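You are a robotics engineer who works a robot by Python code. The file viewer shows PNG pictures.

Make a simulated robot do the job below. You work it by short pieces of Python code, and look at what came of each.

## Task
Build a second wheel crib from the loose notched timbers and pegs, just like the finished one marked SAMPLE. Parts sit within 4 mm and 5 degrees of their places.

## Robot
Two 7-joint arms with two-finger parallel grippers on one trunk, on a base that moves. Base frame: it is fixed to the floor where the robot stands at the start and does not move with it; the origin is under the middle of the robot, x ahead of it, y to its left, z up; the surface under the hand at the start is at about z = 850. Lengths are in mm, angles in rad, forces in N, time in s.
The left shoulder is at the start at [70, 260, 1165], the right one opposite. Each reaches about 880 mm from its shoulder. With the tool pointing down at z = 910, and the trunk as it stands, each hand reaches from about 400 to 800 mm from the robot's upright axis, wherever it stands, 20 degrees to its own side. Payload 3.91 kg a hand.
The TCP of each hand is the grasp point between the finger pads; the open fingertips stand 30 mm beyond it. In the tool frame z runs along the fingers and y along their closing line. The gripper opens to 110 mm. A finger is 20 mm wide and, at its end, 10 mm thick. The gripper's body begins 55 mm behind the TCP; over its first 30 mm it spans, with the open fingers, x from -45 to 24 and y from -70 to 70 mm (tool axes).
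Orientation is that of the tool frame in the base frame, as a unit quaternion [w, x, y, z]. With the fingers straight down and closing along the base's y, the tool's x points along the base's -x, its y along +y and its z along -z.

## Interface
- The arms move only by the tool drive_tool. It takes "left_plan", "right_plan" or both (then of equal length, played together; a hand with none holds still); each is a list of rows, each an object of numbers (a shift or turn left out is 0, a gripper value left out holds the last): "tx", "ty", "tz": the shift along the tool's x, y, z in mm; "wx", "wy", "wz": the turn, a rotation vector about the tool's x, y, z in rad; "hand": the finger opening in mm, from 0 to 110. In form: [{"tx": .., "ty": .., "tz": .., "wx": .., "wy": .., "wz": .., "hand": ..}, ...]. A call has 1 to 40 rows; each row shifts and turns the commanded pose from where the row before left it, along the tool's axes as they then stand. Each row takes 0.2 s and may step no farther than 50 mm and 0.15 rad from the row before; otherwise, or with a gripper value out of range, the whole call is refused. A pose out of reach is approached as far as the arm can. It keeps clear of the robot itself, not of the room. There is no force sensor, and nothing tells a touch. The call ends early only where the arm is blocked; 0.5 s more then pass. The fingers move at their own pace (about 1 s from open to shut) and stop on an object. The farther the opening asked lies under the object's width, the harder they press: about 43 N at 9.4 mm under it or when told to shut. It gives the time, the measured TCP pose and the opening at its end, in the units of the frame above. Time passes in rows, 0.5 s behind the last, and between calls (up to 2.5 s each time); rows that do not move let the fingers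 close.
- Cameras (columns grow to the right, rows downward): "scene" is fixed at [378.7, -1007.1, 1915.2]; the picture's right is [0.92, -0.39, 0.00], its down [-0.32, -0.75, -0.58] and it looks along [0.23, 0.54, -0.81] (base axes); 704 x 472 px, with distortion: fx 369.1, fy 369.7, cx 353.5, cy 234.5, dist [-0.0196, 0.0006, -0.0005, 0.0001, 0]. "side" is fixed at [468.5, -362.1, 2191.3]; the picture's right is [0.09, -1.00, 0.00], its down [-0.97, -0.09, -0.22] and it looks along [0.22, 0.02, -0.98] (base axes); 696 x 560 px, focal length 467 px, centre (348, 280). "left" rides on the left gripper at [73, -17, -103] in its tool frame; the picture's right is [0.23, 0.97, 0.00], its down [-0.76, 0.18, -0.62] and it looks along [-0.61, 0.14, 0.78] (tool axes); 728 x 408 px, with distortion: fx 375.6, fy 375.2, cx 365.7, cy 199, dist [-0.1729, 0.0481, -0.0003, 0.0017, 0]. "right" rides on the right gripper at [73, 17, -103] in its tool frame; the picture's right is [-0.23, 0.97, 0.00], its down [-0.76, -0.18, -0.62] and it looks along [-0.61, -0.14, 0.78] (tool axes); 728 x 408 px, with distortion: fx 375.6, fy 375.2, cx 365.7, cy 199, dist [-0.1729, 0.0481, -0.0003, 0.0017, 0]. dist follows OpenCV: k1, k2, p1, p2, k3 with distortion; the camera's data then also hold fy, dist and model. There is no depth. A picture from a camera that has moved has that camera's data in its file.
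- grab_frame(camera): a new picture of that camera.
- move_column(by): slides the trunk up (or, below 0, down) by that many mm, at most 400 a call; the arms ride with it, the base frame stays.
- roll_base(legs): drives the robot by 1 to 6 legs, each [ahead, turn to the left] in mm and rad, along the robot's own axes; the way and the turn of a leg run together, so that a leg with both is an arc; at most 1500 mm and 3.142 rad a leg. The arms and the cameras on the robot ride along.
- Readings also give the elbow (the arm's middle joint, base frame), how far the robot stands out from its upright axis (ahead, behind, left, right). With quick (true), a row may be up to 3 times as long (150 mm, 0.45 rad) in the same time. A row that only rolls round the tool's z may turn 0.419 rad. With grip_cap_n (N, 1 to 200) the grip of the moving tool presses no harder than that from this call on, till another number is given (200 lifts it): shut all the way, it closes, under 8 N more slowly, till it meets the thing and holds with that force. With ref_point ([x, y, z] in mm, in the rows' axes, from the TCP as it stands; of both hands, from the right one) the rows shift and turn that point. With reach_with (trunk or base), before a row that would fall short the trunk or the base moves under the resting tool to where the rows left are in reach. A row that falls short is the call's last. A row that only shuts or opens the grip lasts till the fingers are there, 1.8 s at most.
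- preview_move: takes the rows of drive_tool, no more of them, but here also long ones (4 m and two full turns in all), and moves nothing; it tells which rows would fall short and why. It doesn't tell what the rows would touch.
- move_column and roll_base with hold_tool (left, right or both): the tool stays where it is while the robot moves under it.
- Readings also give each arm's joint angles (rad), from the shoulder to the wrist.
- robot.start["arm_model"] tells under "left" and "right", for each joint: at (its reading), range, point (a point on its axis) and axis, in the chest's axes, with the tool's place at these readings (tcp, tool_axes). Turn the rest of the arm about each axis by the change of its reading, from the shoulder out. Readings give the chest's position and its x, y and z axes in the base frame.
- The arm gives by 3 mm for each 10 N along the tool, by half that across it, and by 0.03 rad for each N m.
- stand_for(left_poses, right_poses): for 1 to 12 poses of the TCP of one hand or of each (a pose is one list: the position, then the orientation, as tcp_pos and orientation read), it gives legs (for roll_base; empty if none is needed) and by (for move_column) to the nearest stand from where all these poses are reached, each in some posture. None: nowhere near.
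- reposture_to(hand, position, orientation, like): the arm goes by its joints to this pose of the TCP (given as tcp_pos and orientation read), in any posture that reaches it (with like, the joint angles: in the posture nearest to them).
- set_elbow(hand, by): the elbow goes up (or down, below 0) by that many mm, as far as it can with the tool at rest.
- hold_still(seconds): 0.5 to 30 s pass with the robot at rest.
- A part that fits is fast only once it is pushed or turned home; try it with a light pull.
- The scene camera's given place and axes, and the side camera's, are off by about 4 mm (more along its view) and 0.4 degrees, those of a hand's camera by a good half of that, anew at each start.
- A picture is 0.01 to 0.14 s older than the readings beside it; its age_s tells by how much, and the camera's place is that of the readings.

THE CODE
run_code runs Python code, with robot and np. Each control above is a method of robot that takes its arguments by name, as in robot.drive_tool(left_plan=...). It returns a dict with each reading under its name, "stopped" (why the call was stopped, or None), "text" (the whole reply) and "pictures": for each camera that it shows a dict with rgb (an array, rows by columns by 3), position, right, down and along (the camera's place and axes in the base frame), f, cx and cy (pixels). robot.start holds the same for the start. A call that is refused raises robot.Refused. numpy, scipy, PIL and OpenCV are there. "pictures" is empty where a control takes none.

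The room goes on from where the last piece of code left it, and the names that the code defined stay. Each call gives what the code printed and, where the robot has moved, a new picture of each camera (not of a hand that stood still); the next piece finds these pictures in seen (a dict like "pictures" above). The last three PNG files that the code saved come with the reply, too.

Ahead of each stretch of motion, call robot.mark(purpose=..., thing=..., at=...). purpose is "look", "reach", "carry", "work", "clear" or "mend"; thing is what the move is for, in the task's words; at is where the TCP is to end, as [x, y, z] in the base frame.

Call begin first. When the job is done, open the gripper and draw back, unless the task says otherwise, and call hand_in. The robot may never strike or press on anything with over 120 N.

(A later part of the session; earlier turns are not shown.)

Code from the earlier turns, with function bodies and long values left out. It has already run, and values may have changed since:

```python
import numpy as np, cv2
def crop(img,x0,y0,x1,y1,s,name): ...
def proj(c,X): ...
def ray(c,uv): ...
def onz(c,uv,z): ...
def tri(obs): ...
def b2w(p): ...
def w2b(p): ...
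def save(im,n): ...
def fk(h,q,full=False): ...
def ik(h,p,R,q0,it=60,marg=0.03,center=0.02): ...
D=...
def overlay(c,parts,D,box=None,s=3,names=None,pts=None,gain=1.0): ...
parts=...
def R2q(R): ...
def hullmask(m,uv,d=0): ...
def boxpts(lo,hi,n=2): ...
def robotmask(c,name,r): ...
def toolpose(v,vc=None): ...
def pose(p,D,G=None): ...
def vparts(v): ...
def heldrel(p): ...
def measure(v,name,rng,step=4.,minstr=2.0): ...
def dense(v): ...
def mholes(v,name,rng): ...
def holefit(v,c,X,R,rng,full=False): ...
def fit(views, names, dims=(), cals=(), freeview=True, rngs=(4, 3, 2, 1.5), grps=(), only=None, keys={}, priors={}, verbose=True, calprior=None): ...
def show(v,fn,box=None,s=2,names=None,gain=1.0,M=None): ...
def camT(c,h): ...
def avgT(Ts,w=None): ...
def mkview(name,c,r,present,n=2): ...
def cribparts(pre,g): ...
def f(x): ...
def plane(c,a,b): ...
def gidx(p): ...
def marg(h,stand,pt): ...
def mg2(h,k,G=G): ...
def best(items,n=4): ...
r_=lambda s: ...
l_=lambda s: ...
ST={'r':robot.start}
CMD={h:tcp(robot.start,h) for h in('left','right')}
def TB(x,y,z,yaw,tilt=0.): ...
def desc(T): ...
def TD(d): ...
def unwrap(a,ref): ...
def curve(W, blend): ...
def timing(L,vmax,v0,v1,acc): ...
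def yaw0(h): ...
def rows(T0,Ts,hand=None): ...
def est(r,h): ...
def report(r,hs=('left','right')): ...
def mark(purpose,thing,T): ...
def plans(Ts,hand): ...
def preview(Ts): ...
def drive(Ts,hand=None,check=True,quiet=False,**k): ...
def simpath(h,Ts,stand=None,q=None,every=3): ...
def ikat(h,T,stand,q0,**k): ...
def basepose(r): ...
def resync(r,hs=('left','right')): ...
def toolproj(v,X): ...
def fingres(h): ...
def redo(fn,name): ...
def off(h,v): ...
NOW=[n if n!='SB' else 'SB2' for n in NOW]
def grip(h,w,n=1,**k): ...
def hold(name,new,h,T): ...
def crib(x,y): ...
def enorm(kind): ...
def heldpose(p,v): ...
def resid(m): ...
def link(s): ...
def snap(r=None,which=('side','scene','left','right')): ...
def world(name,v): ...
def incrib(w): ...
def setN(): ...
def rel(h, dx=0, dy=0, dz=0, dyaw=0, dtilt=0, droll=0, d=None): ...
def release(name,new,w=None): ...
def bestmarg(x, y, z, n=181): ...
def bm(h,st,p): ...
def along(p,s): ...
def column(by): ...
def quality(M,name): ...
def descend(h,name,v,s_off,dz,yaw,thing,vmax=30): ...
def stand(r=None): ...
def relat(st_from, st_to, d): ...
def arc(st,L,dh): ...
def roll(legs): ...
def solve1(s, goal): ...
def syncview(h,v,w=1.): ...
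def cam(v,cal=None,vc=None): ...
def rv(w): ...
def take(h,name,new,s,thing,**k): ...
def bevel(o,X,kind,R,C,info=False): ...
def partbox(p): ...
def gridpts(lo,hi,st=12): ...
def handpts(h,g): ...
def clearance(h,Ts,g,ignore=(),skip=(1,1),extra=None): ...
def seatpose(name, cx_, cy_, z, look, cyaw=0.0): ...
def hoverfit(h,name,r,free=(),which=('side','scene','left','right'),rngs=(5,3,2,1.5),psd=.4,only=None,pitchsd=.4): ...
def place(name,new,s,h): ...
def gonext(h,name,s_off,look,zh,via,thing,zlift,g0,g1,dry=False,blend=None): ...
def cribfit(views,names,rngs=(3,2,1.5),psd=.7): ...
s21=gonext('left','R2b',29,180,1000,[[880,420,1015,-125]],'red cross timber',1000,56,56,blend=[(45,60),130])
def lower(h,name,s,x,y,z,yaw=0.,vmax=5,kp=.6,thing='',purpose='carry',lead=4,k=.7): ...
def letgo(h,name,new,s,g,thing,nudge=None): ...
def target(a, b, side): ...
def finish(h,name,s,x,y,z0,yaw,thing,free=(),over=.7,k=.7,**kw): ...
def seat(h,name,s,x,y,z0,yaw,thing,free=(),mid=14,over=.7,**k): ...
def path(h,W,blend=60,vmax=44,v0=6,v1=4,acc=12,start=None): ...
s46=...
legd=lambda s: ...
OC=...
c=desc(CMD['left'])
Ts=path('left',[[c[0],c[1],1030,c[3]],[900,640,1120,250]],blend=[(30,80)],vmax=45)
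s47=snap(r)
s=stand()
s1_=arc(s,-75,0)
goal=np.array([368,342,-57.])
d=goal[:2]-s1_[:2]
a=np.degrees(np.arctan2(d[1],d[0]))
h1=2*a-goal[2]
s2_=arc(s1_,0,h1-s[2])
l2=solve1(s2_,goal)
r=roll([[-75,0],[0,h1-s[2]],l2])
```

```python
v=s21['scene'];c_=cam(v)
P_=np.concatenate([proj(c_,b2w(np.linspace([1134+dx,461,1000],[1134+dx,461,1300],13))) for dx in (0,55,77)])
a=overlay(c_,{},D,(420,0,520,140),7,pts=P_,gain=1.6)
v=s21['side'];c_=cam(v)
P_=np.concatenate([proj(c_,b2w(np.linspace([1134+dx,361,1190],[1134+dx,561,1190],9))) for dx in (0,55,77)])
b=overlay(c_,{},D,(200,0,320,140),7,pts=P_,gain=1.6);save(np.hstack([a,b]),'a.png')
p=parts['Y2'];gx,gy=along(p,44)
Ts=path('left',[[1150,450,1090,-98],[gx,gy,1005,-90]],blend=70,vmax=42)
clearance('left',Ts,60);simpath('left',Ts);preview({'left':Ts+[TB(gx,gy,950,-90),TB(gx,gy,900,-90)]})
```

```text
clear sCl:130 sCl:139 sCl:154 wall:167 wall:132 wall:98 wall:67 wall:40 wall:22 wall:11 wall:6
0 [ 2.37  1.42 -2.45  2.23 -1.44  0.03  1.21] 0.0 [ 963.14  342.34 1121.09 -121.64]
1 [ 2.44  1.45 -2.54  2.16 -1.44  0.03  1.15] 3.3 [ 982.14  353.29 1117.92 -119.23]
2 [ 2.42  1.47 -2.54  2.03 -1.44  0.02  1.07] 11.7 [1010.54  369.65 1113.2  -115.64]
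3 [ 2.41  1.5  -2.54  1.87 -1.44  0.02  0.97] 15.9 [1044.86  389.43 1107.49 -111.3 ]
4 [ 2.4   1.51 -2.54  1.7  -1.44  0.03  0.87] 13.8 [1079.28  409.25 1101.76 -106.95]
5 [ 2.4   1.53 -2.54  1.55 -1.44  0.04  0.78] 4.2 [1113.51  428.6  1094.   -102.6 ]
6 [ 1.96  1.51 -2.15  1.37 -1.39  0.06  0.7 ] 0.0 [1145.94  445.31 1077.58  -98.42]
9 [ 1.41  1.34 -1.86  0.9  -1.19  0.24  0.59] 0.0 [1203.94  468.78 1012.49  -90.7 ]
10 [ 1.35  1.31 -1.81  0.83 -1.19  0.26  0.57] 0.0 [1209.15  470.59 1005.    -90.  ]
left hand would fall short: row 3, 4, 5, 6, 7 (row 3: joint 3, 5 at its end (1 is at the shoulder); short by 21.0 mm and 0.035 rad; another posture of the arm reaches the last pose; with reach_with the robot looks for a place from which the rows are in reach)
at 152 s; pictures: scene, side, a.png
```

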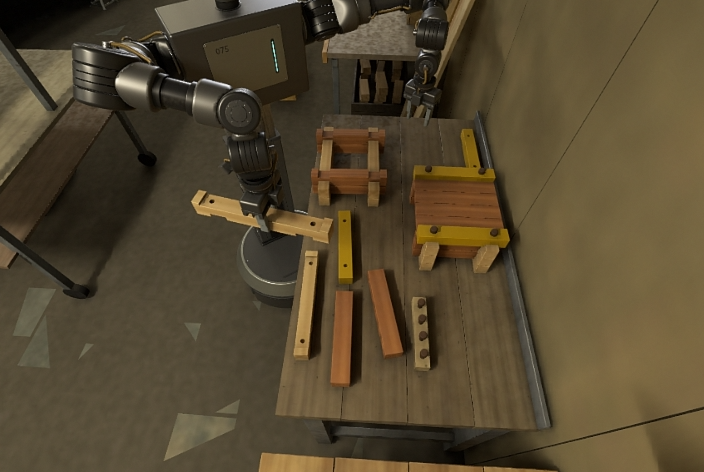

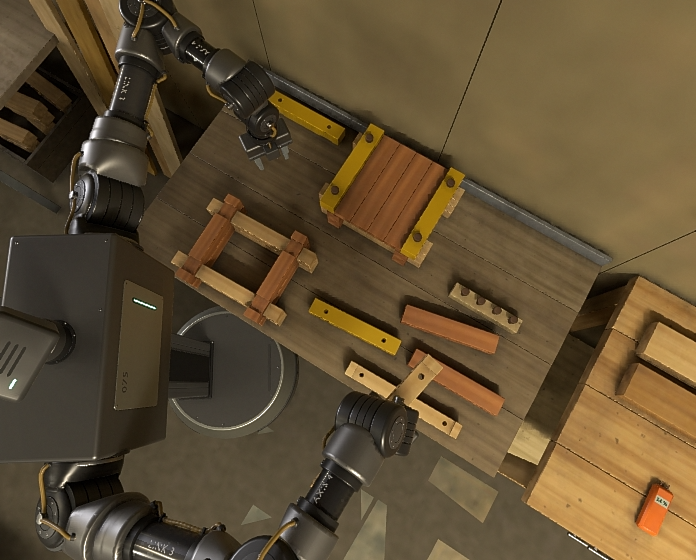

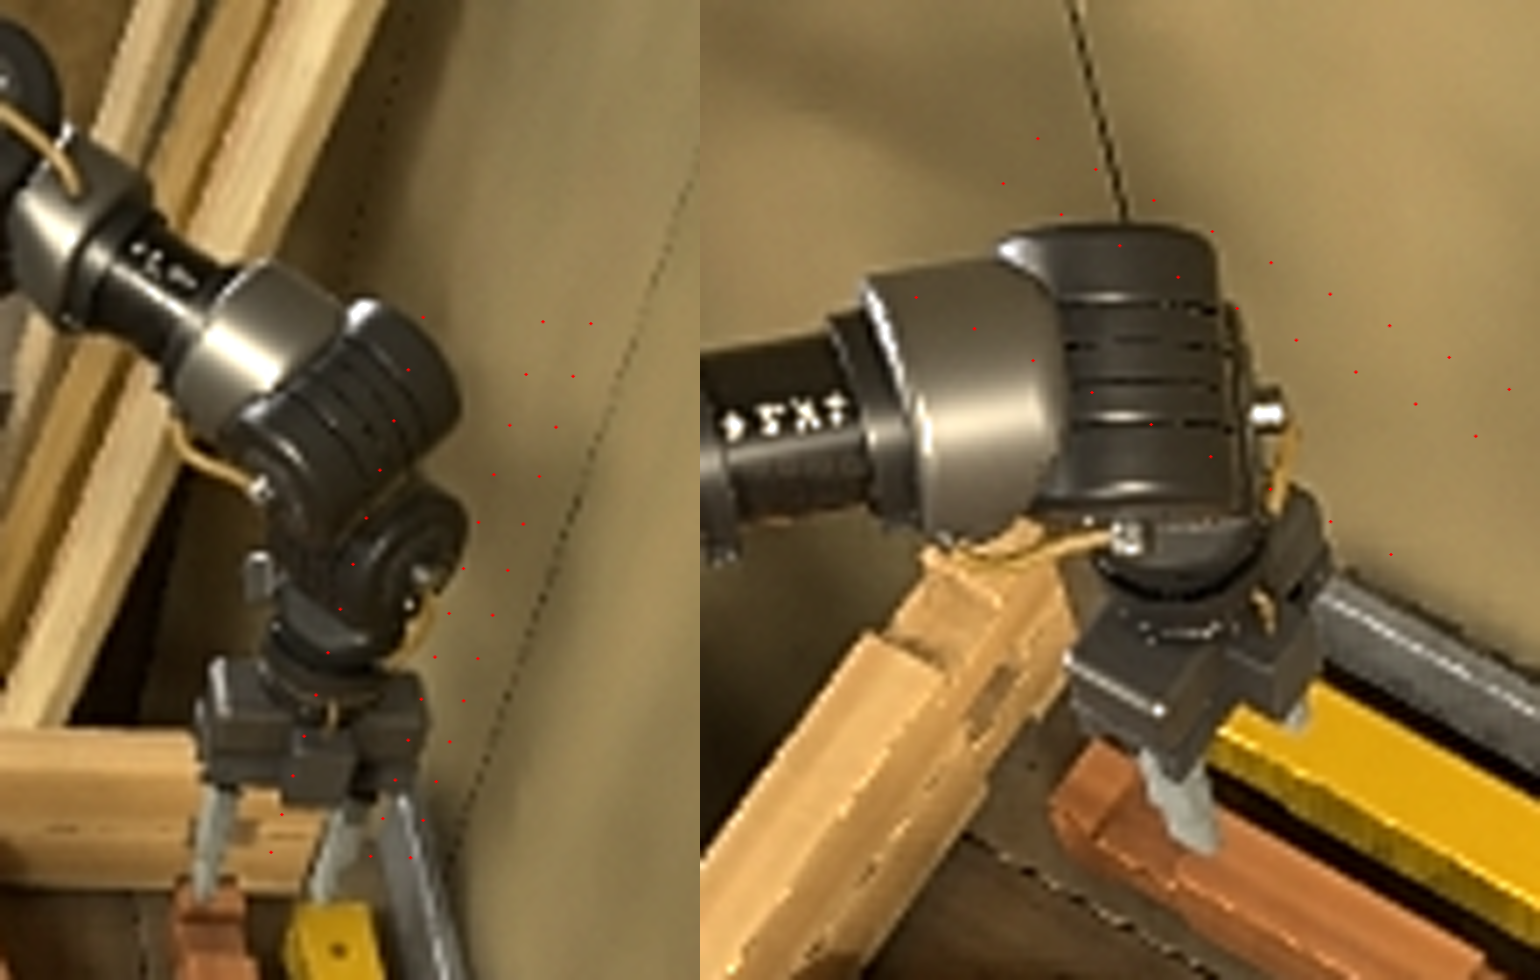

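```python
import inspect
print(D); print(NOW); 
for n in NOW: print(n,{k:(round(v,2) if isinstance(v,float) else v) for k,v in parts[n].items()})
print(desc(CMD['left']),desc(CMD['right']),stand())
s=snap()
show(s['side'],'a.png',s=2,names=[]);show(s['scene'],'b.png',s=2,names=[])
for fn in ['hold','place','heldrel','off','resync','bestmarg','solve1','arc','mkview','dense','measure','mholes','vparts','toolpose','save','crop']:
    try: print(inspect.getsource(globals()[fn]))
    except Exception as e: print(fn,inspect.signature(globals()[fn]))
```

```text
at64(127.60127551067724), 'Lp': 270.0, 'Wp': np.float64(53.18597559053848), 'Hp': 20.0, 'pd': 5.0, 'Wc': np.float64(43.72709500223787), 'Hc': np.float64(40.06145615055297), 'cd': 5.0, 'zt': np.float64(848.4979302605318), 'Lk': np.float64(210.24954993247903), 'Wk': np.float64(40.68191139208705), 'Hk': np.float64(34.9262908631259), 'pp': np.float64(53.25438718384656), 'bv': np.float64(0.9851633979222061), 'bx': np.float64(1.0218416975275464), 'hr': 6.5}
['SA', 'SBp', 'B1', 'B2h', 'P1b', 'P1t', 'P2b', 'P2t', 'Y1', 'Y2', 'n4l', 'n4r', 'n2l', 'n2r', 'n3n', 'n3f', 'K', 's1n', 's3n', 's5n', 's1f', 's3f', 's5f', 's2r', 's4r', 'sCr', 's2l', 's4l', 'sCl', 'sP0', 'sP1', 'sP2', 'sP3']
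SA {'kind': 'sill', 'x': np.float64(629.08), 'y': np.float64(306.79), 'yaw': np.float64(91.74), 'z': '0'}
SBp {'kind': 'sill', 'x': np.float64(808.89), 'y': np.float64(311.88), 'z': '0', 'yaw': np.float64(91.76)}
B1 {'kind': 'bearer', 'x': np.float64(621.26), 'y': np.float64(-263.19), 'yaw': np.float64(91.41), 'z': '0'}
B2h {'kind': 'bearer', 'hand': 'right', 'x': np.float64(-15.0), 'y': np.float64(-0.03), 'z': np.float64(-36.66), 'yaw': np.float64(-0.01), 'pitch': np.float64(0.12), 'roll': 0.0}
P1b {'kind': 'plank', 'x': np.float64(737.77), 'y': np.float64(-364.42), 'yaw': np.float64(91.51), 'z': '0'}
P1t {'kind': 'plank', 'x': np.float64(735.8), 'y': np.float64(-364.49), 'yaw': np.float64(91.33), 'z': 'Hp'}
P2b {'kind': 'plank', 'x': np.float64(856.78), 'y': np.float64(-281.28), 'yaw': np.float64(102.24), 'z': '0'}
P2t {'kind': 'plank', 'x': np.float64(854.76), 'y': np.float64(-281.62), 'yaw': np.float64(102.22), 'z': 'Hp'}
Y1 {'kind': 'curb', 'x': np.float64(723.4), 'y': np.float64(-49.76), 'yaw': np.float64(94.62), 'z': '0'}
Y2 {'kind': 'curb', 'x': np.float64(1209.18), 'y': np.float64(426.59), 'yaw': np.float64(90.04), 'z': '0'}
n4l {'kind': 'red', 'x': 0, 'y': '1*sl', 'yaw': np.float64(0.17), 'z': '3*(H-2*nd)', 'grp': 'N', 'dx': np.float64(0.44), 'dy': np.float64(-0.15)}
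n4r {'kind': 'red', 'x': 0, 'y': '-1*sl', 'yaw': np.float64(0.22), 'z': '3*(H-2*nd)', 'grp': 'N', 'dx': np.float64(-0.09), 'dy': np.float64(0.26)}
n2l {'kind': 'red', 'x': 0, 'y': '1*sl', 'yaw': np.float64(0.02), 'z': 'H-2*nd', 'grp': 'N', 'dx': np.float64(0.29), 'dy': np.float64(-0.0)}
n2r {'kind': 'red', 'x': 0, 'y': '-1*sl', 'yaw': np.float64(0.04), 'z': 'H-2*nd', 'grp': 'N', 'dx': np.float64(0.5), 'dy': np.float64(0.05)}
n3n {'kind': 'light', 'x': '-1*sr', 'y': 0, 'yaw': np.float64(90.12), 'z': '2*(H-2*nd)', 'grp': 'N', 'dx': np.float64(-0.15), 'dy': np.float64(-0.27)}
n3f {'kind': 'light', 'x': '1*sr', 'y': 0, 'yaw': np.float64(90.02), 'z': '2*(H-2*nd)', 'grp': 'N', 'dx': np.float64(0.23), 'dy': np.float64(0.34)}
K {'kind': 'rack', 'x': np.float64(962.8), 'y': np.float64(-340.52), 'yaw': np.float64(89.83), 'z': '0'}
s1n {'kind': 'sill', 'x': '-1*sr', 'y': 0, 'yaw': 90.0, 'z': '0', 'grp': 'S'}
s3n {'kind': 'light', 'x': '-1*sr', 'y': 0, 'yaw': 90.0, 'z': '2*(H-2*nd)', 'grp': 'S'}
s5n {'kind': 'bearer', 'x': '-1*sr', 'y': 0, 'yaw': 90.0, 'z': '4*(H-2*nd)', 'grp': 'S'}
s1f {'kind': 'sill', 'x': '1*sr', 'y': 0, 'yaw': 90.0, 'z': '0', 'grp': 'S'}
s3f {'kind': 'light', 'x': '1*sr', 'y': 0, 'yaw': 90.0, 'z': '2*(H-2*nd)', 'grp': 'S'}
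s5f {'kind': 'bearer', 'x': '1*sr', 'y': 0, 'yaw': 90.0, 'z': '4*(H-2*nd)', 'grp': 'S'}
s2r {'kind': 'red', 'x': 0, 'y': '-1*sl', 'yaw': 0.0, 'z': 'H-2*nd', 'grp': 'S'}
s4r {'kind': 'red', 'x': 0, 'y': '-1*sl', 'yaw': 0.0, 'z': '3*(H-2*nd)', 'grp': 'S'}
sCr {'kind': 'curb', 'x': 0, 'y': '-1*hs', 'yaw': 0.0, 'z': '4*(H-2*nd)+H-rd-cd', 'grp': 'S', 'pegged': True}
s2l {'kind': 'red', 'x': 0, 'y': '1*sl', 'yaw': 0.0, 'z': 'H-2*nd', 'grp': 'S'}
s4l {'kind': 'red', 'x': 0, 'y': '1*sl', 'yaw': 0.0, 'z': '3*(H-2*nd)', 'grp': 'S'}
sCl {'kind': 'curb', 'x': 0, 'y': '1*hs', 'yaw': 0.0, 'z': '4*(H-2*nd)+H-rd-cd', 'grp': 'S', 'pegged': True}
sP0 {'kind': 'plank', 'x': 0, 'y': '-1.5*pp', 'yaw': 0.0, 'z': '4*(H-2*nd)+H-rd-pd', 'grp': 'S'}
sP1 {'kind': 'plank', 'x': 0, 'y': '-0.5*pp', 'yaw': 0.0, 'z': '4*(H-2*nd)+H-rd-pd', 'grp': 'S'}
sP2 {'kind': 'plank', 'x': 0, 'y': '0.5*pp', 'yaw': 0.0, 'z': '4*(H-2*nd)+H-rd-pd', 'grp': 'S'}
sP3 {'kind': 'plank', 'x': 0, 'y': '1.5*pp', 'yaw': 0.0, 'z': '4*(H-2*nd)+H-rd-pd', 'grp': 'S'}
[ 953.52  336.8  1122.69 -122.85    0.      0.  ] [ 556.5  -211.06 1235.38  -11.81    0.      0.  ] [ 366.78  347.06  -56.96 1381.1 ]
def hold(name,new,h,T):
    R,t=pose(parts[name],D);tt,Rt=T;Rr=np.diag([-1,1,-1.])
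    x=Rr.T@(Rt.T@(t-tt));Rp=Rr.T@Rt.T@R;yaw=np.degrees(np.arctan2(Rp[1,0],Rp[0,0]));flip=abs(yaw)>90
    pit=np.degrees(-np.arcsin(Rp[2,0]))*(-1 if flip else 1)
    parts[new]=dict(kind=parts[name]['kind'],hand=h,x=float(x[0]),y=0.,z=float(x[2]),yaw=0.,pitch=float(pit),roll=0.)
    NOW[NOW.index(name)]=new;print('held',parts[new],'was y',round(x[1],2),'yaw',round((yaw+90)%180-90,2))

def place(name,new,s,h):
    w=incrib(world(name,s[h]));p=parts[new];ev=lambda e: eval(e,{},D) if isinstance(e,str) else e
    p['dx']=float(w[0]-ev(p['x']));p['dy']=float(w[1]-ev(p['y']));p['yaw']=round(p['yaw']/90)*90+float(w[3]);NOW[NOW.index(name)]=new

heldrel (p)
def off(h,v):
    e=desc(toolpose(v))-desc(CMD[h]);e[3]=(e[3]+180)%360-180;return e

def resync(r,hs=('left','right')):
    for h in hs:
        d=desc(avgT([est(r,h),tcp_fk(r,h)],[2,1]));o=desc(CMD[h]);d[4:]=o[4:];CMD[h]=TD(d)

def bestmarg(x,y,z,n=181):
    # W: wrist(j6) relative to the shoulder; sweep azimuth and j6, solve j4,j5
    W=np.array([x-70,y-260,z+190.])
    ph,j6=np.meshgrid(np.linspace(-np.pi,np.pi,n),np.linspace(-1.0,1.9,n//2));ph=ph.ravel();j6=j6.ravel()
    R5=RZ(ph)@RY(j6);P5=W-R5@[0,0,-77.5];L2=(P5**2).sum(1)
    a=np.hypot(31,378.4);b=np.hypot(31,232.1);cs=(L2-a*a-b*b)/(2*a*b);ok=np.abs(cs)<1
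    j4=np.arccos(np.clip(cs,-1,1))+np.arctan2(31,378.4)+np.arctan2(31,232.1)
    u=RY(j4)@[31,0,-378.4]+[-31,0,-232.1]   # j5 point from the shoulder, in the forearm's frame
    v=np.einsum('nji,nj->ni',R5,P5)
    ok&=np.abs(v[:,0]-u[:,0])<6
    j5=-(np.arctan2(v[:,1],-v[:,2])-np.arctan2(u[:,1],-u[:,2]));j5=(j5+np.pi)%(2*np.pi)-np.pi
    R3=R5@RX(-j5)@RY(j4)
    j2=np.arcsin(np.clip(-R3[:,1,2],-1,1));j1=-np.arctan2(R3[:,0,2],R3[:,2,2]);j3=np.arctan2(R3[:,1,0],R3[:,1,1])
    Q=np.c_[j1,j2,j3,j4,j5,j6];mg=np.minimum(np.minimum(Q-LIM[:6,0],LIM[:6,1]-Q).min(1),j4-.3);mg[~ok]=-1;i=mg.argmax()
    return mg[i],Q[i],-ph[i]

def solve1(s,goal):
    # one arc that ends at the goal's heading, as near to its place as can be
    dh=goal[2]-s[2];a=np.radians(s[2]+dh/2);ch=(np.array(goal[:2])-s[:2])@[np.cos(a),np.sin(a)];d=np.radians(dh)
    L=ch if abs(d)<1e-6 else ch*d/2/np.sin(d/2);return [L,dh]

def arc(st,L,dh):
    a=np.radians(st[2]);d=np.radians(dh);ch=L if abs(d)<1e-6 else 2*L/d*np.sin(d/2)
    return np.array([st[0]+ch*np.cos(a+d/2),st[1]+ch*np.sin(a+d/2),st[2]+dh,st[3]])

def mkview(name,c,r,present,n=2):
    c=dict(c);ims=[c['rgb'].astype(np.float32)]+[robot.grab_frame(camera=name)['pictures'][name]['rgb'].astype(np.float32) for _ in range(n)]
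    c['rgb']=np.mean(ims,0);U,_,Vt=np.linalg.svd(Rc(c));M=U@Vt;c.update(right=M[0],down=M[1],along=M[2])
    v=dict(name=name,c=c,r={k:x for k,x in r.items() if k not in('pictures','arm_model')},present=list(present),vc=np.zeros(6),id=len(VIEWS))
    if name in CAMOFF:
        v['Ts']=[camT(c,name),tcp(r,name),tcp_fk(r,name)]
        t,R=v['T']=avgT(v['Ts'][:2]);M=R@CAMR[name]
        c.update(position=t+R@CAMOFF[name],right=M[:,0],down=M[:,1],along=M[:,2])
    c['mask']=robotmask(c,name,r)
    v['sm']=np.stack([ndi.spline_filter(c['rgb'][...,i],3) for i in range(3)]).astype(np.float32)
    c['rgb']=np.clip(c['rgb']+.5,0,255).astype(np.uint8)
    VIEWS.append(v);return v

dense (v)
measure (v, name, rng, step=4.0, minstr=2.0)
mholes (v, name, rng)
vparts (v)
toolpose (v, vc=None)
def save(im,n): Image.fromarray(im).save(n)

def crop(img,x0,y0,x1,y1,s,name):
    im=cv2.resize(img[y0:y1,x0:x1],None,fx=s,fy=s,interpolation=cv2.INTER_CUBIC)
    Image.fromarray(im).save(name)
at 152 s; pictures: a.png, b.png
```

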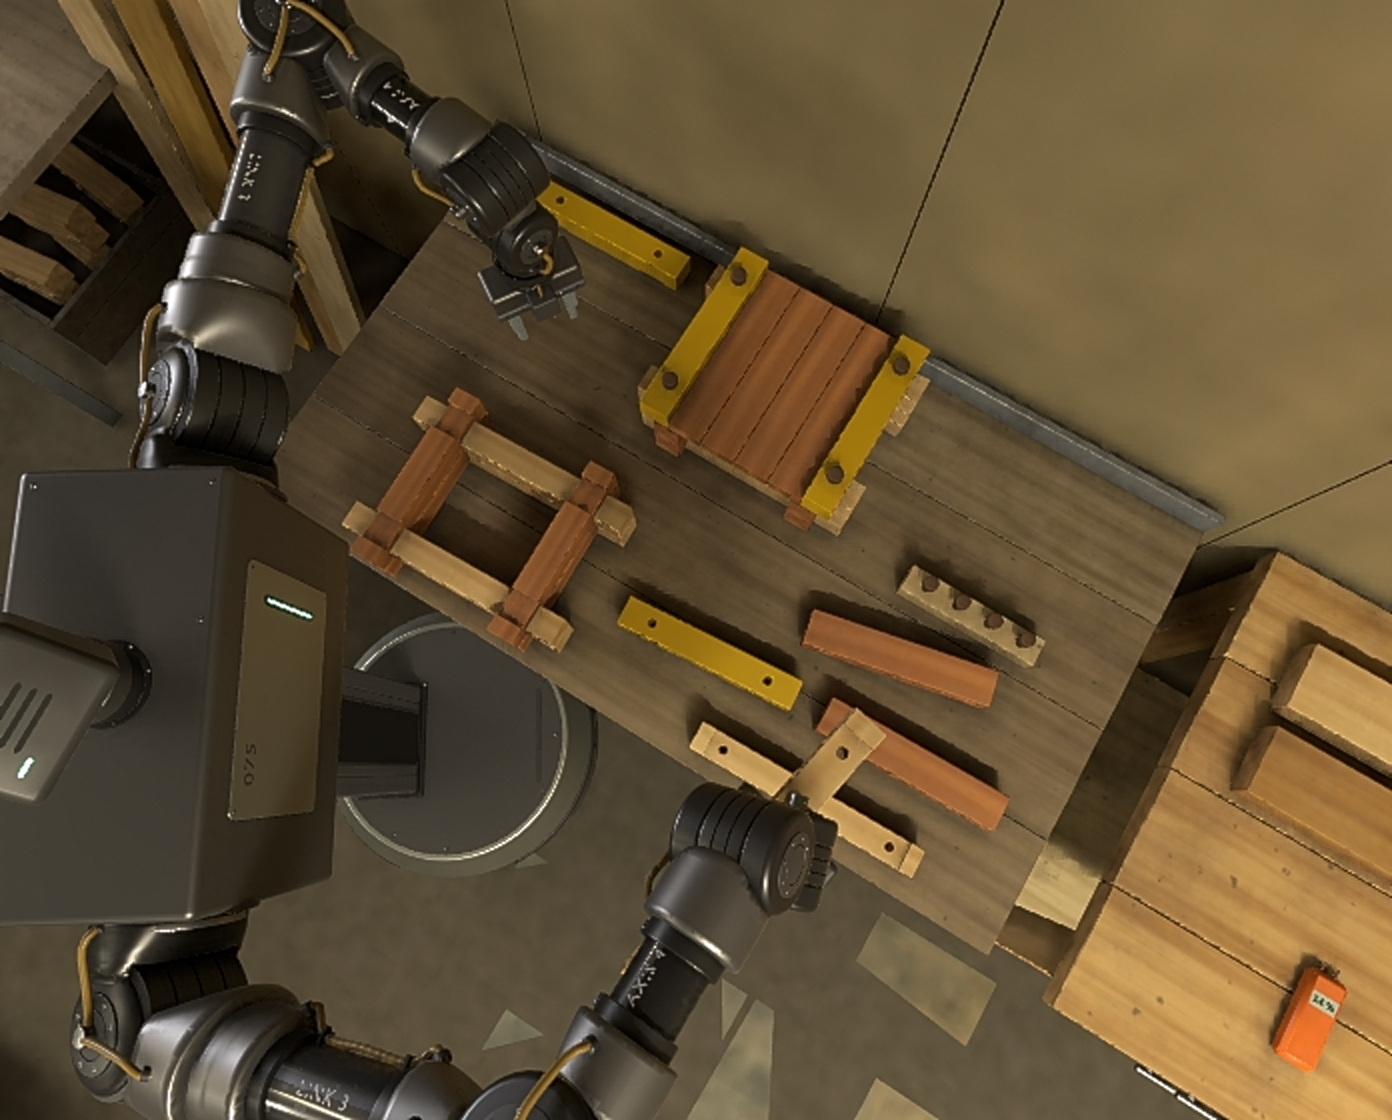

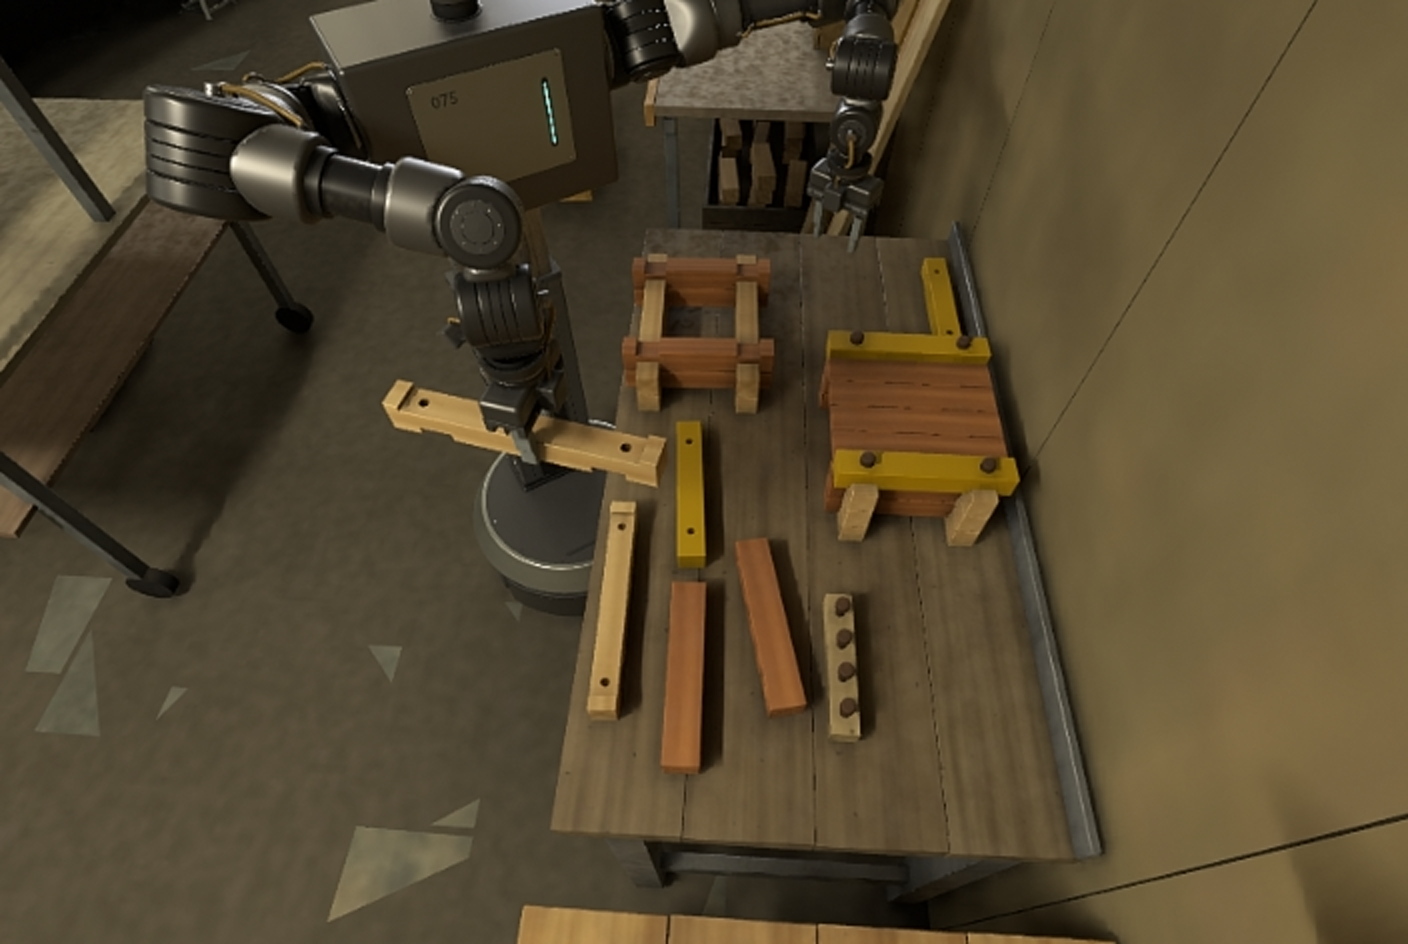

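```python
h='left';p=parts['Y2'];gx,gy=along(p,44);print(gx,gy)
for via in ([[1040,415,1030,-112]],[[1020,420,1020,-115]]):
    Ts=path(h,via+[[gx,gy,1000,-90]],blend=130,vmax=45)
    clearance(h,Ts,60);simpath(h,Ts,every=2);preview({h:Ts})
```

```text
1209.1510225448224 470.58995186729084
clear sCl:127 sCl:133 n4l:138 n4l:145 Y2:159 Y2:127 wall:91 wall:57 wall:31 wall:14 wall:6
0 [ 2.31  1.43 -2.4   2.24 -1.44  0.01  1.21] 0.0 [ 959.66  342.35 1116.11 -122.08]
2 [ 2.12  1.53 -2.26  2.1  -1.44 -0.05  1.07] 0.1 [ 991.28  368.89 1085.42 -118.1 ]
4 [ 1.62  1.57 -1.89  1.82 -1.32 -0.07  0.88] 0.0 [1050.42  407.25 1045.52 -110.56]
6 [ 1.37  1.52 -1.74  1.46 -1.21  0.03  0.74] 0.0 [1120.76  440.17 1017.8  -101.49]
8 [ 1.27  1.4  -1.68  1.05 -1.2   0.15  0.62] 0.0 [1183.32  462.1  1004.58  -93.36]
10 [ 1.26  1.31 -1.69  0.8  -1.21  0.23  0.53] 0.0 [1209.15  470.59 1000.    -90.  ]
every row is in reach
clear sCl:127 sCl:133 n4l:129 n4l:135 n4l:156 Y2:123 wall:97 wall:60 wall:32 wall:15 wall:6
0 [ 2.3   1.43 -2.39  2.25 -1.44  0.01  1.21] 0.0 [ 958.39  342.89 1115.16 -122.28]
2 [ 1.93  1.54 -2.08  2.12 -1.44 -0.07  1.06] 0.1 [ 985.13  372.17 1079.98 -119.06]
4 [ 1.52  1.59 -1.82  1.85 -1.28 -0.08  0.86] 0.0 [1041.96  413.08 1036.38 -111.92]
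6 [ 1.3   1.53 -1.69  1.48 -1.18  0.02  0.74] 0.0 [1115.32  444.59 1011.24 -102.39]
8 [ 1.24  1.4  -1.64  1.05 -1.2   0.14  0.61] 0.0 [1181.86  463.29 1002.89  -93.61]
10 [ 1.25  1.31 -1.67  0.79 -1.21  0.22  0.53] 0.0 [1209.15  470.59 1000.    -90.  ]
every row is in reach
at 152 s; pictures: scene, side
```

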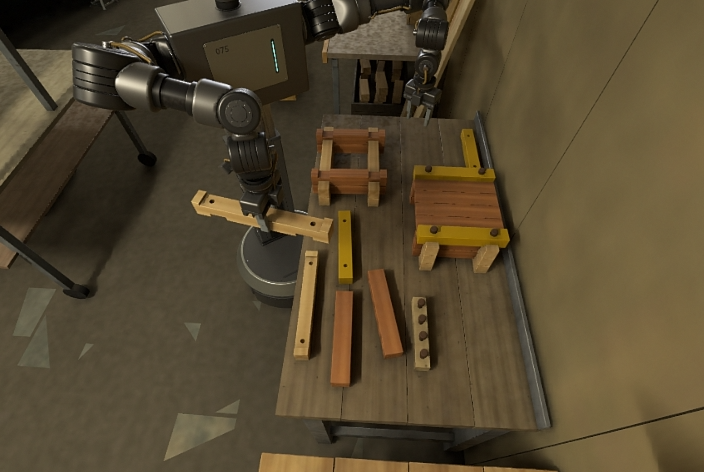

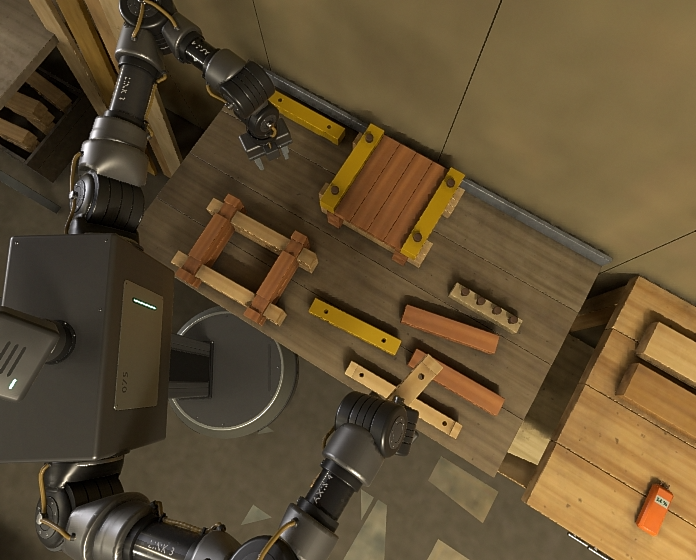

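```python
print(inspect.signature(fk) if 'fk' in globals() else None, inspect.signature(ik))
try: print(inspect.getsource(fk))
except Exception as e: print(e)
r=ST['r'];print(w2b(r['left_elbow']) if 'left_elbow' in r else list(r))
crop(s['side']['c']['rgb'],0,0,300,240,4,'a.png');crop(s['scene']['c']['rgb'],320,0,520,150,6,'b.png')
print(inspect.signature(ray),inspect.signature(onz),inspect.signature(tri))
```

```text
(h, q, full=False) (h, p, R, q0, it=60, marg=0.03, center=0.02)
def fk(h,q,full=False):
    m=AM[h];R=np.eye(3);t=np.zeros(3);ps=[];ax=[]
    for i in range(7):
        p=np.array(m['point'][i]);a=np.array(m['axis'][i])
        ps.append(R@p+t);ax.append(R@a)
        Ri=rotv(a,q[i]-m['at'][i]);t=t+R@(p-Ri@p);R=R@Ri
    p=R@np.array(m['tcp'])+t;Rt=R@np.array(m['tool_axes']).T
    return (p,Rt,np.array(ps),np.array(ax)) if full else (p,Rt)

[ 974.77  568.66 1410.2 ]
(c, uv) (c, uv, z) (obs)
at 152 s; pictures: a.png, b.png
```

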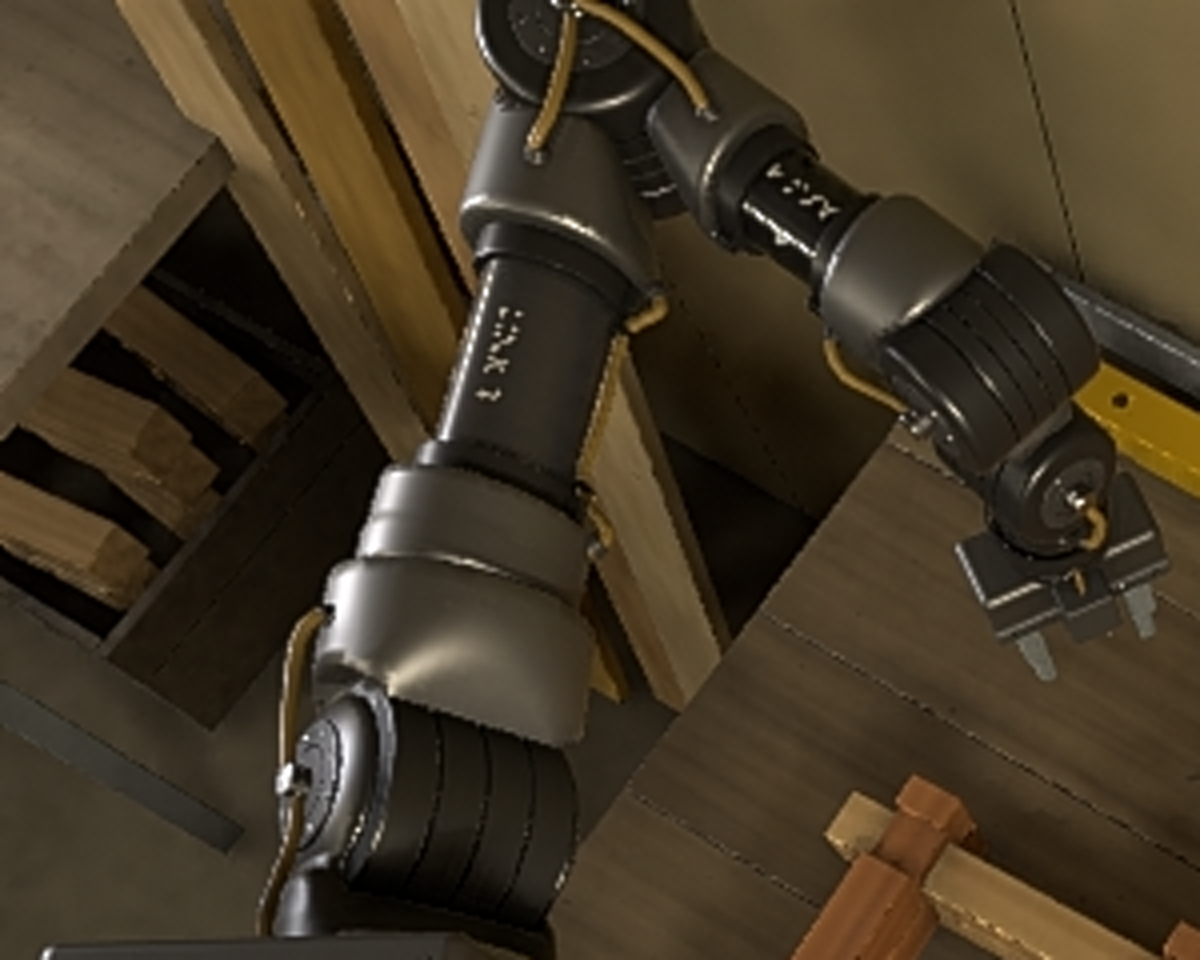

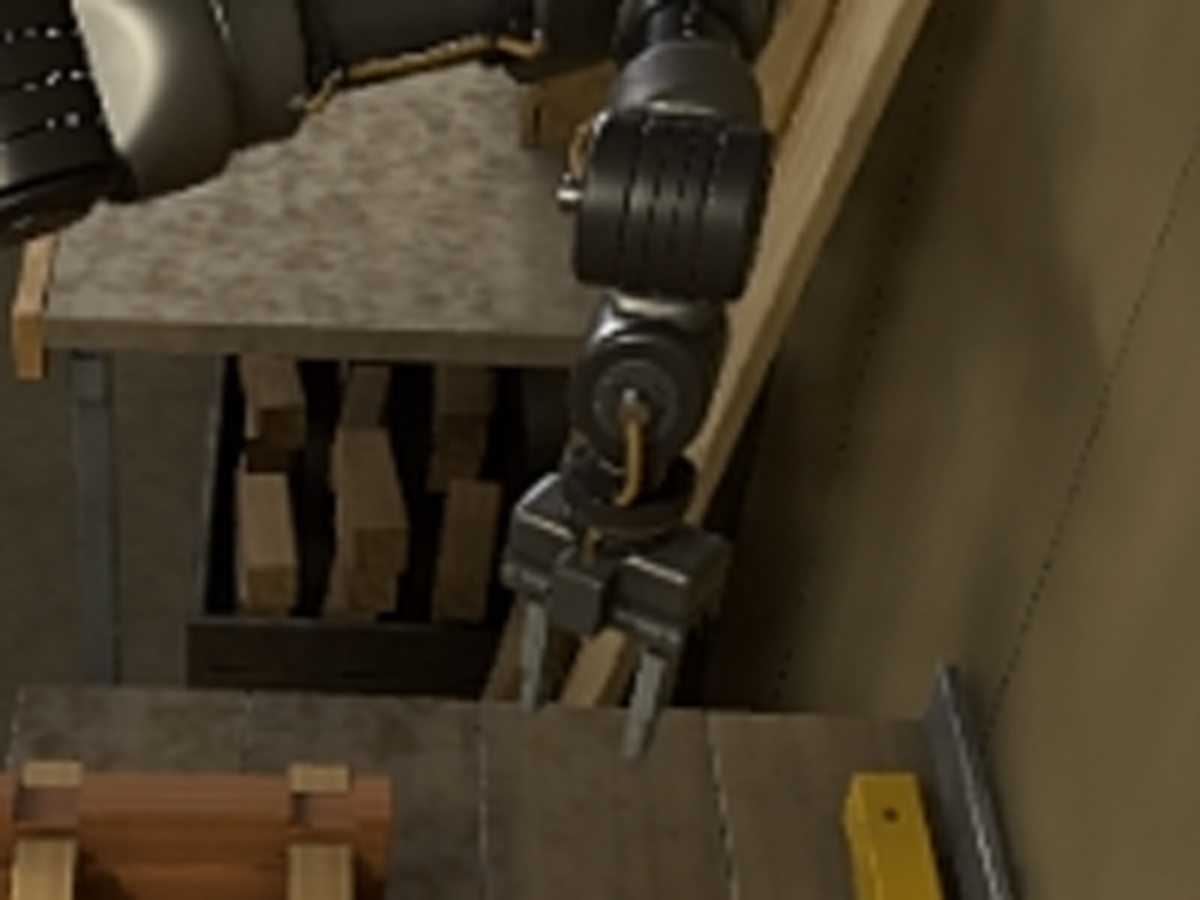

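```python
cs,cc=cam(s['side']),cam(s['scene'])
def R1(c,uv): 
    d=np.array(ray(c,np.array(uv,float)));return d.reshape(-1,3)[-1]
n=np.cross(R1(cc,(320+935/6,0)),R1(cc,(320+700/6,520/6)))
for uv in [(730/4,640/4),(640/4,350/4),(500/4,0)]:
    d=R1(cs,uv);t=((cc['position']-cs['position'])@n)/(d@n);print(w2b(cs['position']+t*d))
r=ST['r'];q=np.array(r['left_joint angles']);C=np.array(r['chest axes']).T;cp=np.array(r['chest position'])
Ts=path('left',[[1030,418,1025,-113],[gx,gy,1000,-90],[gx,gy,900,-90]],blend=[130,5],vmax=45)
for (p_,R_) in Ts:
    q,e=ik('left',C.T@(p_-cp),C.T@R_,q,it=25);_,_,ps,ax=fk('left',q,True)
    print(desc((p_,R_))[:4],'elbow',w2b(cp+C@ps[3]),'j5',w2b(cp+C@ps[4]),'j6',w2b(cp+C@ps[5]),q,round(e,1))
```

```text
[1027.31 1022.53  278.59]
[1111.82  993.87  716.78]
[1189.59 1035.8  1012.47]
[ 959.3   342.93 1115.31 -122.11] elbow [ 972.79  574.78 1413.55] j5 [ 958.53  343.09 1382.85] j6 [ 959.47  342.93 1305.27] [ 2.3   1.43 -2.4   2.24 -1.44  0.01  1.21] 0.0
[ 970.91  355.   1100.87 -120.61] elbow [ 968.61  586.72 1400.17] j5 [ 972.83  354.78 1368.39] j6 [ 971.09  354.99 1290.82] [ 2.27  1.48 -2.39  2.19 -1.44 -0.02  1.15] 0.0
[ 989.76  372.67 1080.26 -118.19] elbow [ 961.74  602.17 1380.67] j5 [ 995.13  372.78 1347.6 ] j6 [ 989.93  372.69 1270.18] [ 1.94  1.54 -2.09  2.11 -1.44 -0.07  1.06] 0.1
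[1016.87  394.17 1056.43 -114.7 ] elbow [ 955.56  613.7  1374.08] j5 [1023.84  395.48 1323.67] j6 [1017.04  394.21 1246.39] [ 1.7   1.58 -1.93  1.98 -1.36 -0.09  0.95] 0.0
[1048.6   414.4  1035.82 -110.62] elbow [ 954.01  616.42 1372.36] j5 [1054.16  416.4  1303.16] j6 [1048.77  414.46 1225.78] [ 1.53  1.58 -1.83  1.82 -1.28 -0.07  0.86] 0.0
[1084.58  431.95 1020.45 -105.99] elbow [ 957.36  610.19 1370.02] j5 [1086.63  433.04 1287.97] j6 [1084.74  432.03 1210.41] [ 1.39  1.56 -1.75  1.65 -1.21 -0.03  0.79] 0.0
[1124.28  445.68 1011.84 -100.9 ] elbow [ 964.85  595.06 1364.56] j5 [1122.2   444.05 1279.34] j6 [1124.44  445.77 1201.8 ] [ 1.31  1.52 -1.7   1.44 -1.19  0.04  0.73] 0.0
[1165.12  457.66 1006.14  -95.65] elbow [ 975.07  570.44 1355.08] j5 [1159.46  451.59 1273.23] j6 [1165.28  457.77 1196.1 ] [ 1.27  1.44 -1.66  1.18 -1.19  0.11  0.66] 0.0
[1205.93  469.65 1000.29  -90.41] elbow [ 987.6   528.53 1340.15] j5 [1197.42  455.65 1266.05] j6 [1206.08  469.76 1190.24] [ 1.26  1.32 -1.68  0.83 -1.21  0.22  0.54] 0.0
[1209.15  470.59  960.64  -90.  ] elbow [ 989.06  507.29 1315.37] j5 [1197.62  451.35 1224.82] j6 [1209.3   470.7  1150.59] [ 1.14  1.24 -1.69  0.72 -1.11  0.3   0.54] 0.0
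[1209.15  470.59  929.5   -90.  ] elbow [ 987.44  488.69 1291.61] j5 [1195.25  447.13 1192.03] j6 [1209.3   470.71 1119.45] [ 1.05  1.17 -1.7   0.6  -1.04  0.36  0.54] 0.0
[1209.15  470.59  909.29  -90.  ] elbow [ 984.62  472.32 1272.97] j5 [1192.74  442.93 1169.78] j6 [1209.3   470.71 1099.24] [ 1.01  1.11 -1.73  0.5  -0.99  0.43  0.54] 0.0
[1209.15  470.59  900.    -90.  ] elbow [ 982.69  464.48 1264.17] j5 [1190.44  440.42 1158.86] j6 [1209.3   470.71 1089.96] [ 0.99  1.08 -1.77  0.46 -0.95  0.48  0.56] 0.0
at 152 s; pictures: none, as the robot has not moved
```

```python
h='left'
preview({h:path(h,[[1030,418,1025,-113],[gx,gy,1000,-90],[gx,gy,900,-90]],blend=[130,5],vmax=45)})
Ts=path(h,[[1030,418,1025,-113],[gx-3,gy,985,-90]],blend=130,vmax=42)
clearance(h,Ts,60)
mark('reach','curb',Ts[-1]);r=drive({h:Ts},hand={h:{2:62}})
s=snap(r);M=fit([s[h],s['side'],s['scene']],['Y2'],rngs=(5,3,2,1.5),only=[n for n in NOW if n[0]!='n' and n not in('SA','SBp')]);print('off',off(h,s[h]),quality(M,'Y2'))
show(s[h],'a.png')
```

```text
every row is in reach
clear sCl:127 sCl:134 n4l:133 n4l:140 Y2:156 Y2:123 Y2:95 wall:64 wall:36 wall:18 wall:9
t 154.5 stopped None base [366.9 347.1] -56.96 chest z 1379.8
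left cmd [1206.15  470.59  985.    -90.      0.      0.  ] gap 61.9 q [ 1.48  1.3  -2.16  0.9  -0.99  0.39  0.72]
   read [ 0.87 -1.05 -0.8   0.01 -0.49  0.3 ] fk [ 0.86 -0.77 -2.4   0.04 -0.46  0.21]
p Y2: x=1209.18(0.23) y=426.51(0.36) yaw=90.03(0.10)
v 183: 0.21(0.36) -0.10(0.55) 0.58(0.50) -0.13(1.29) -0.12(1.28) -0.23(1.21)
resid [(183, 'left', 124, 0.22), (181, 'side', 577, 0.16), (182, 'scene', 504, 0.25)]
off [ 0.48 -1.71 -0.67 -0.01 -0.43  0.29] (0.19, 199)
at 155 s; pictures: scene, left, side, a.png
```

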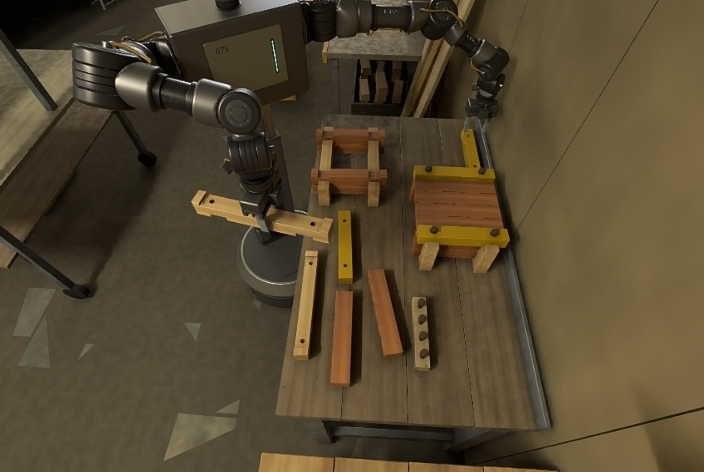

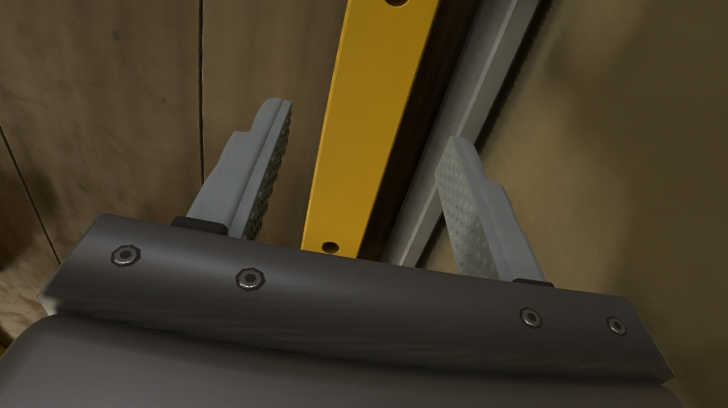

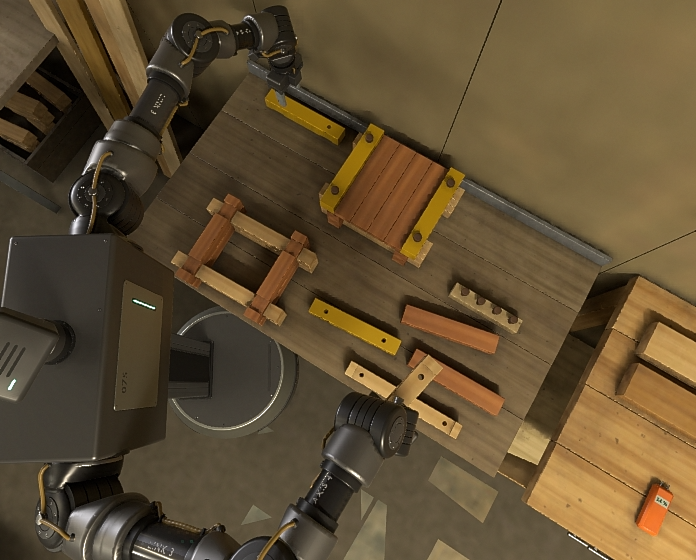

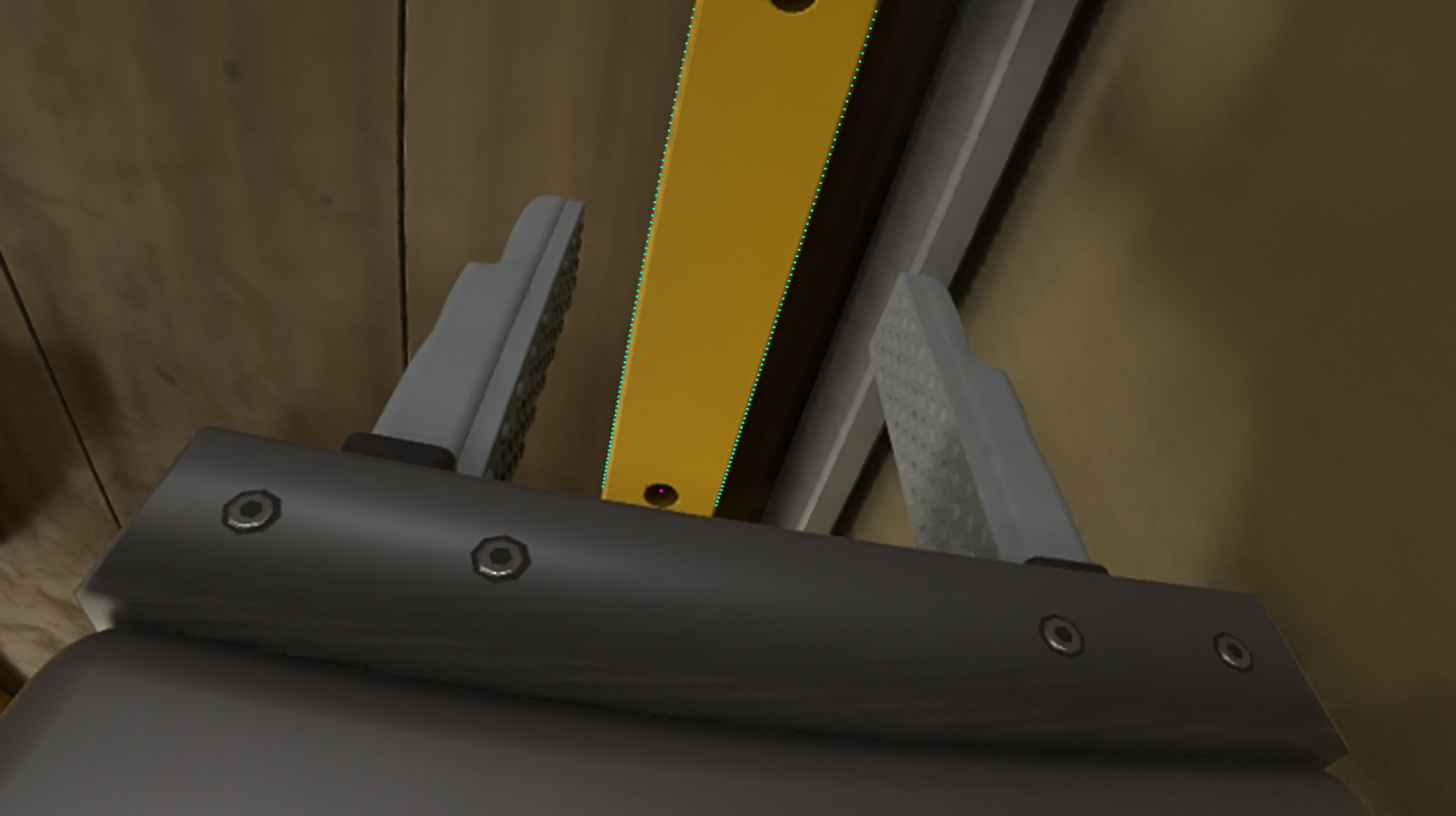

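```python
c=cam(s['left'])
for nm,uvs in dict(foot=[(940/2,50/2),(775/2,500/2)],topnear=[(1020/2,20/2),(815/2,490/2)],topfar=[(1065/2,20/2),(850/2,500/2)]).items():
    for uv in uvs: print(nm,[w2b(np.array(onz(c,np.array(uv),z)).reshape(-1,3)[0]).round(1) for z in (848.5,880,900)])
crop(s['side']['c']['rgb'],560,210,640,290,10,'b.png');crop(s['scene']['c']['rgb'],500,370,580,450,10,'c.png')
```

```text
foot [array([1262.5,  503.3,  848.5]), array([1252.8,  508.6,  880. ]), array([1246.7,  511.9,  900. ])]
foot [array([1265.6,  300.4,  848.5]), array([1255.5,  332.7,  880. ]), array([1249.1,  353.2,  900. ])]
topnear [array([1282.9,  518.6,  848.5]), array([1270.5,  521.9,  880. ]), array([1262.6,  523.9,  900. ])]
topnear [array([1281.5,  311.1,  848.5]), array([1269.3,  341.9,  880. ]), array([1261.5,  361.5,  900. ])]
topfar [array([1296.5,  522.7,  848.5]), array([1282.2,  525.4,  880. ]), array([1273.2,  527.1,  900. ])]
topfar [array([1299.3,  308.4,  848.5]), array([1284.7,  339.6,  880. ]), array([1275.4,  359.4,  900. ])]
at 155 s; pictures: b.png, c.png
```

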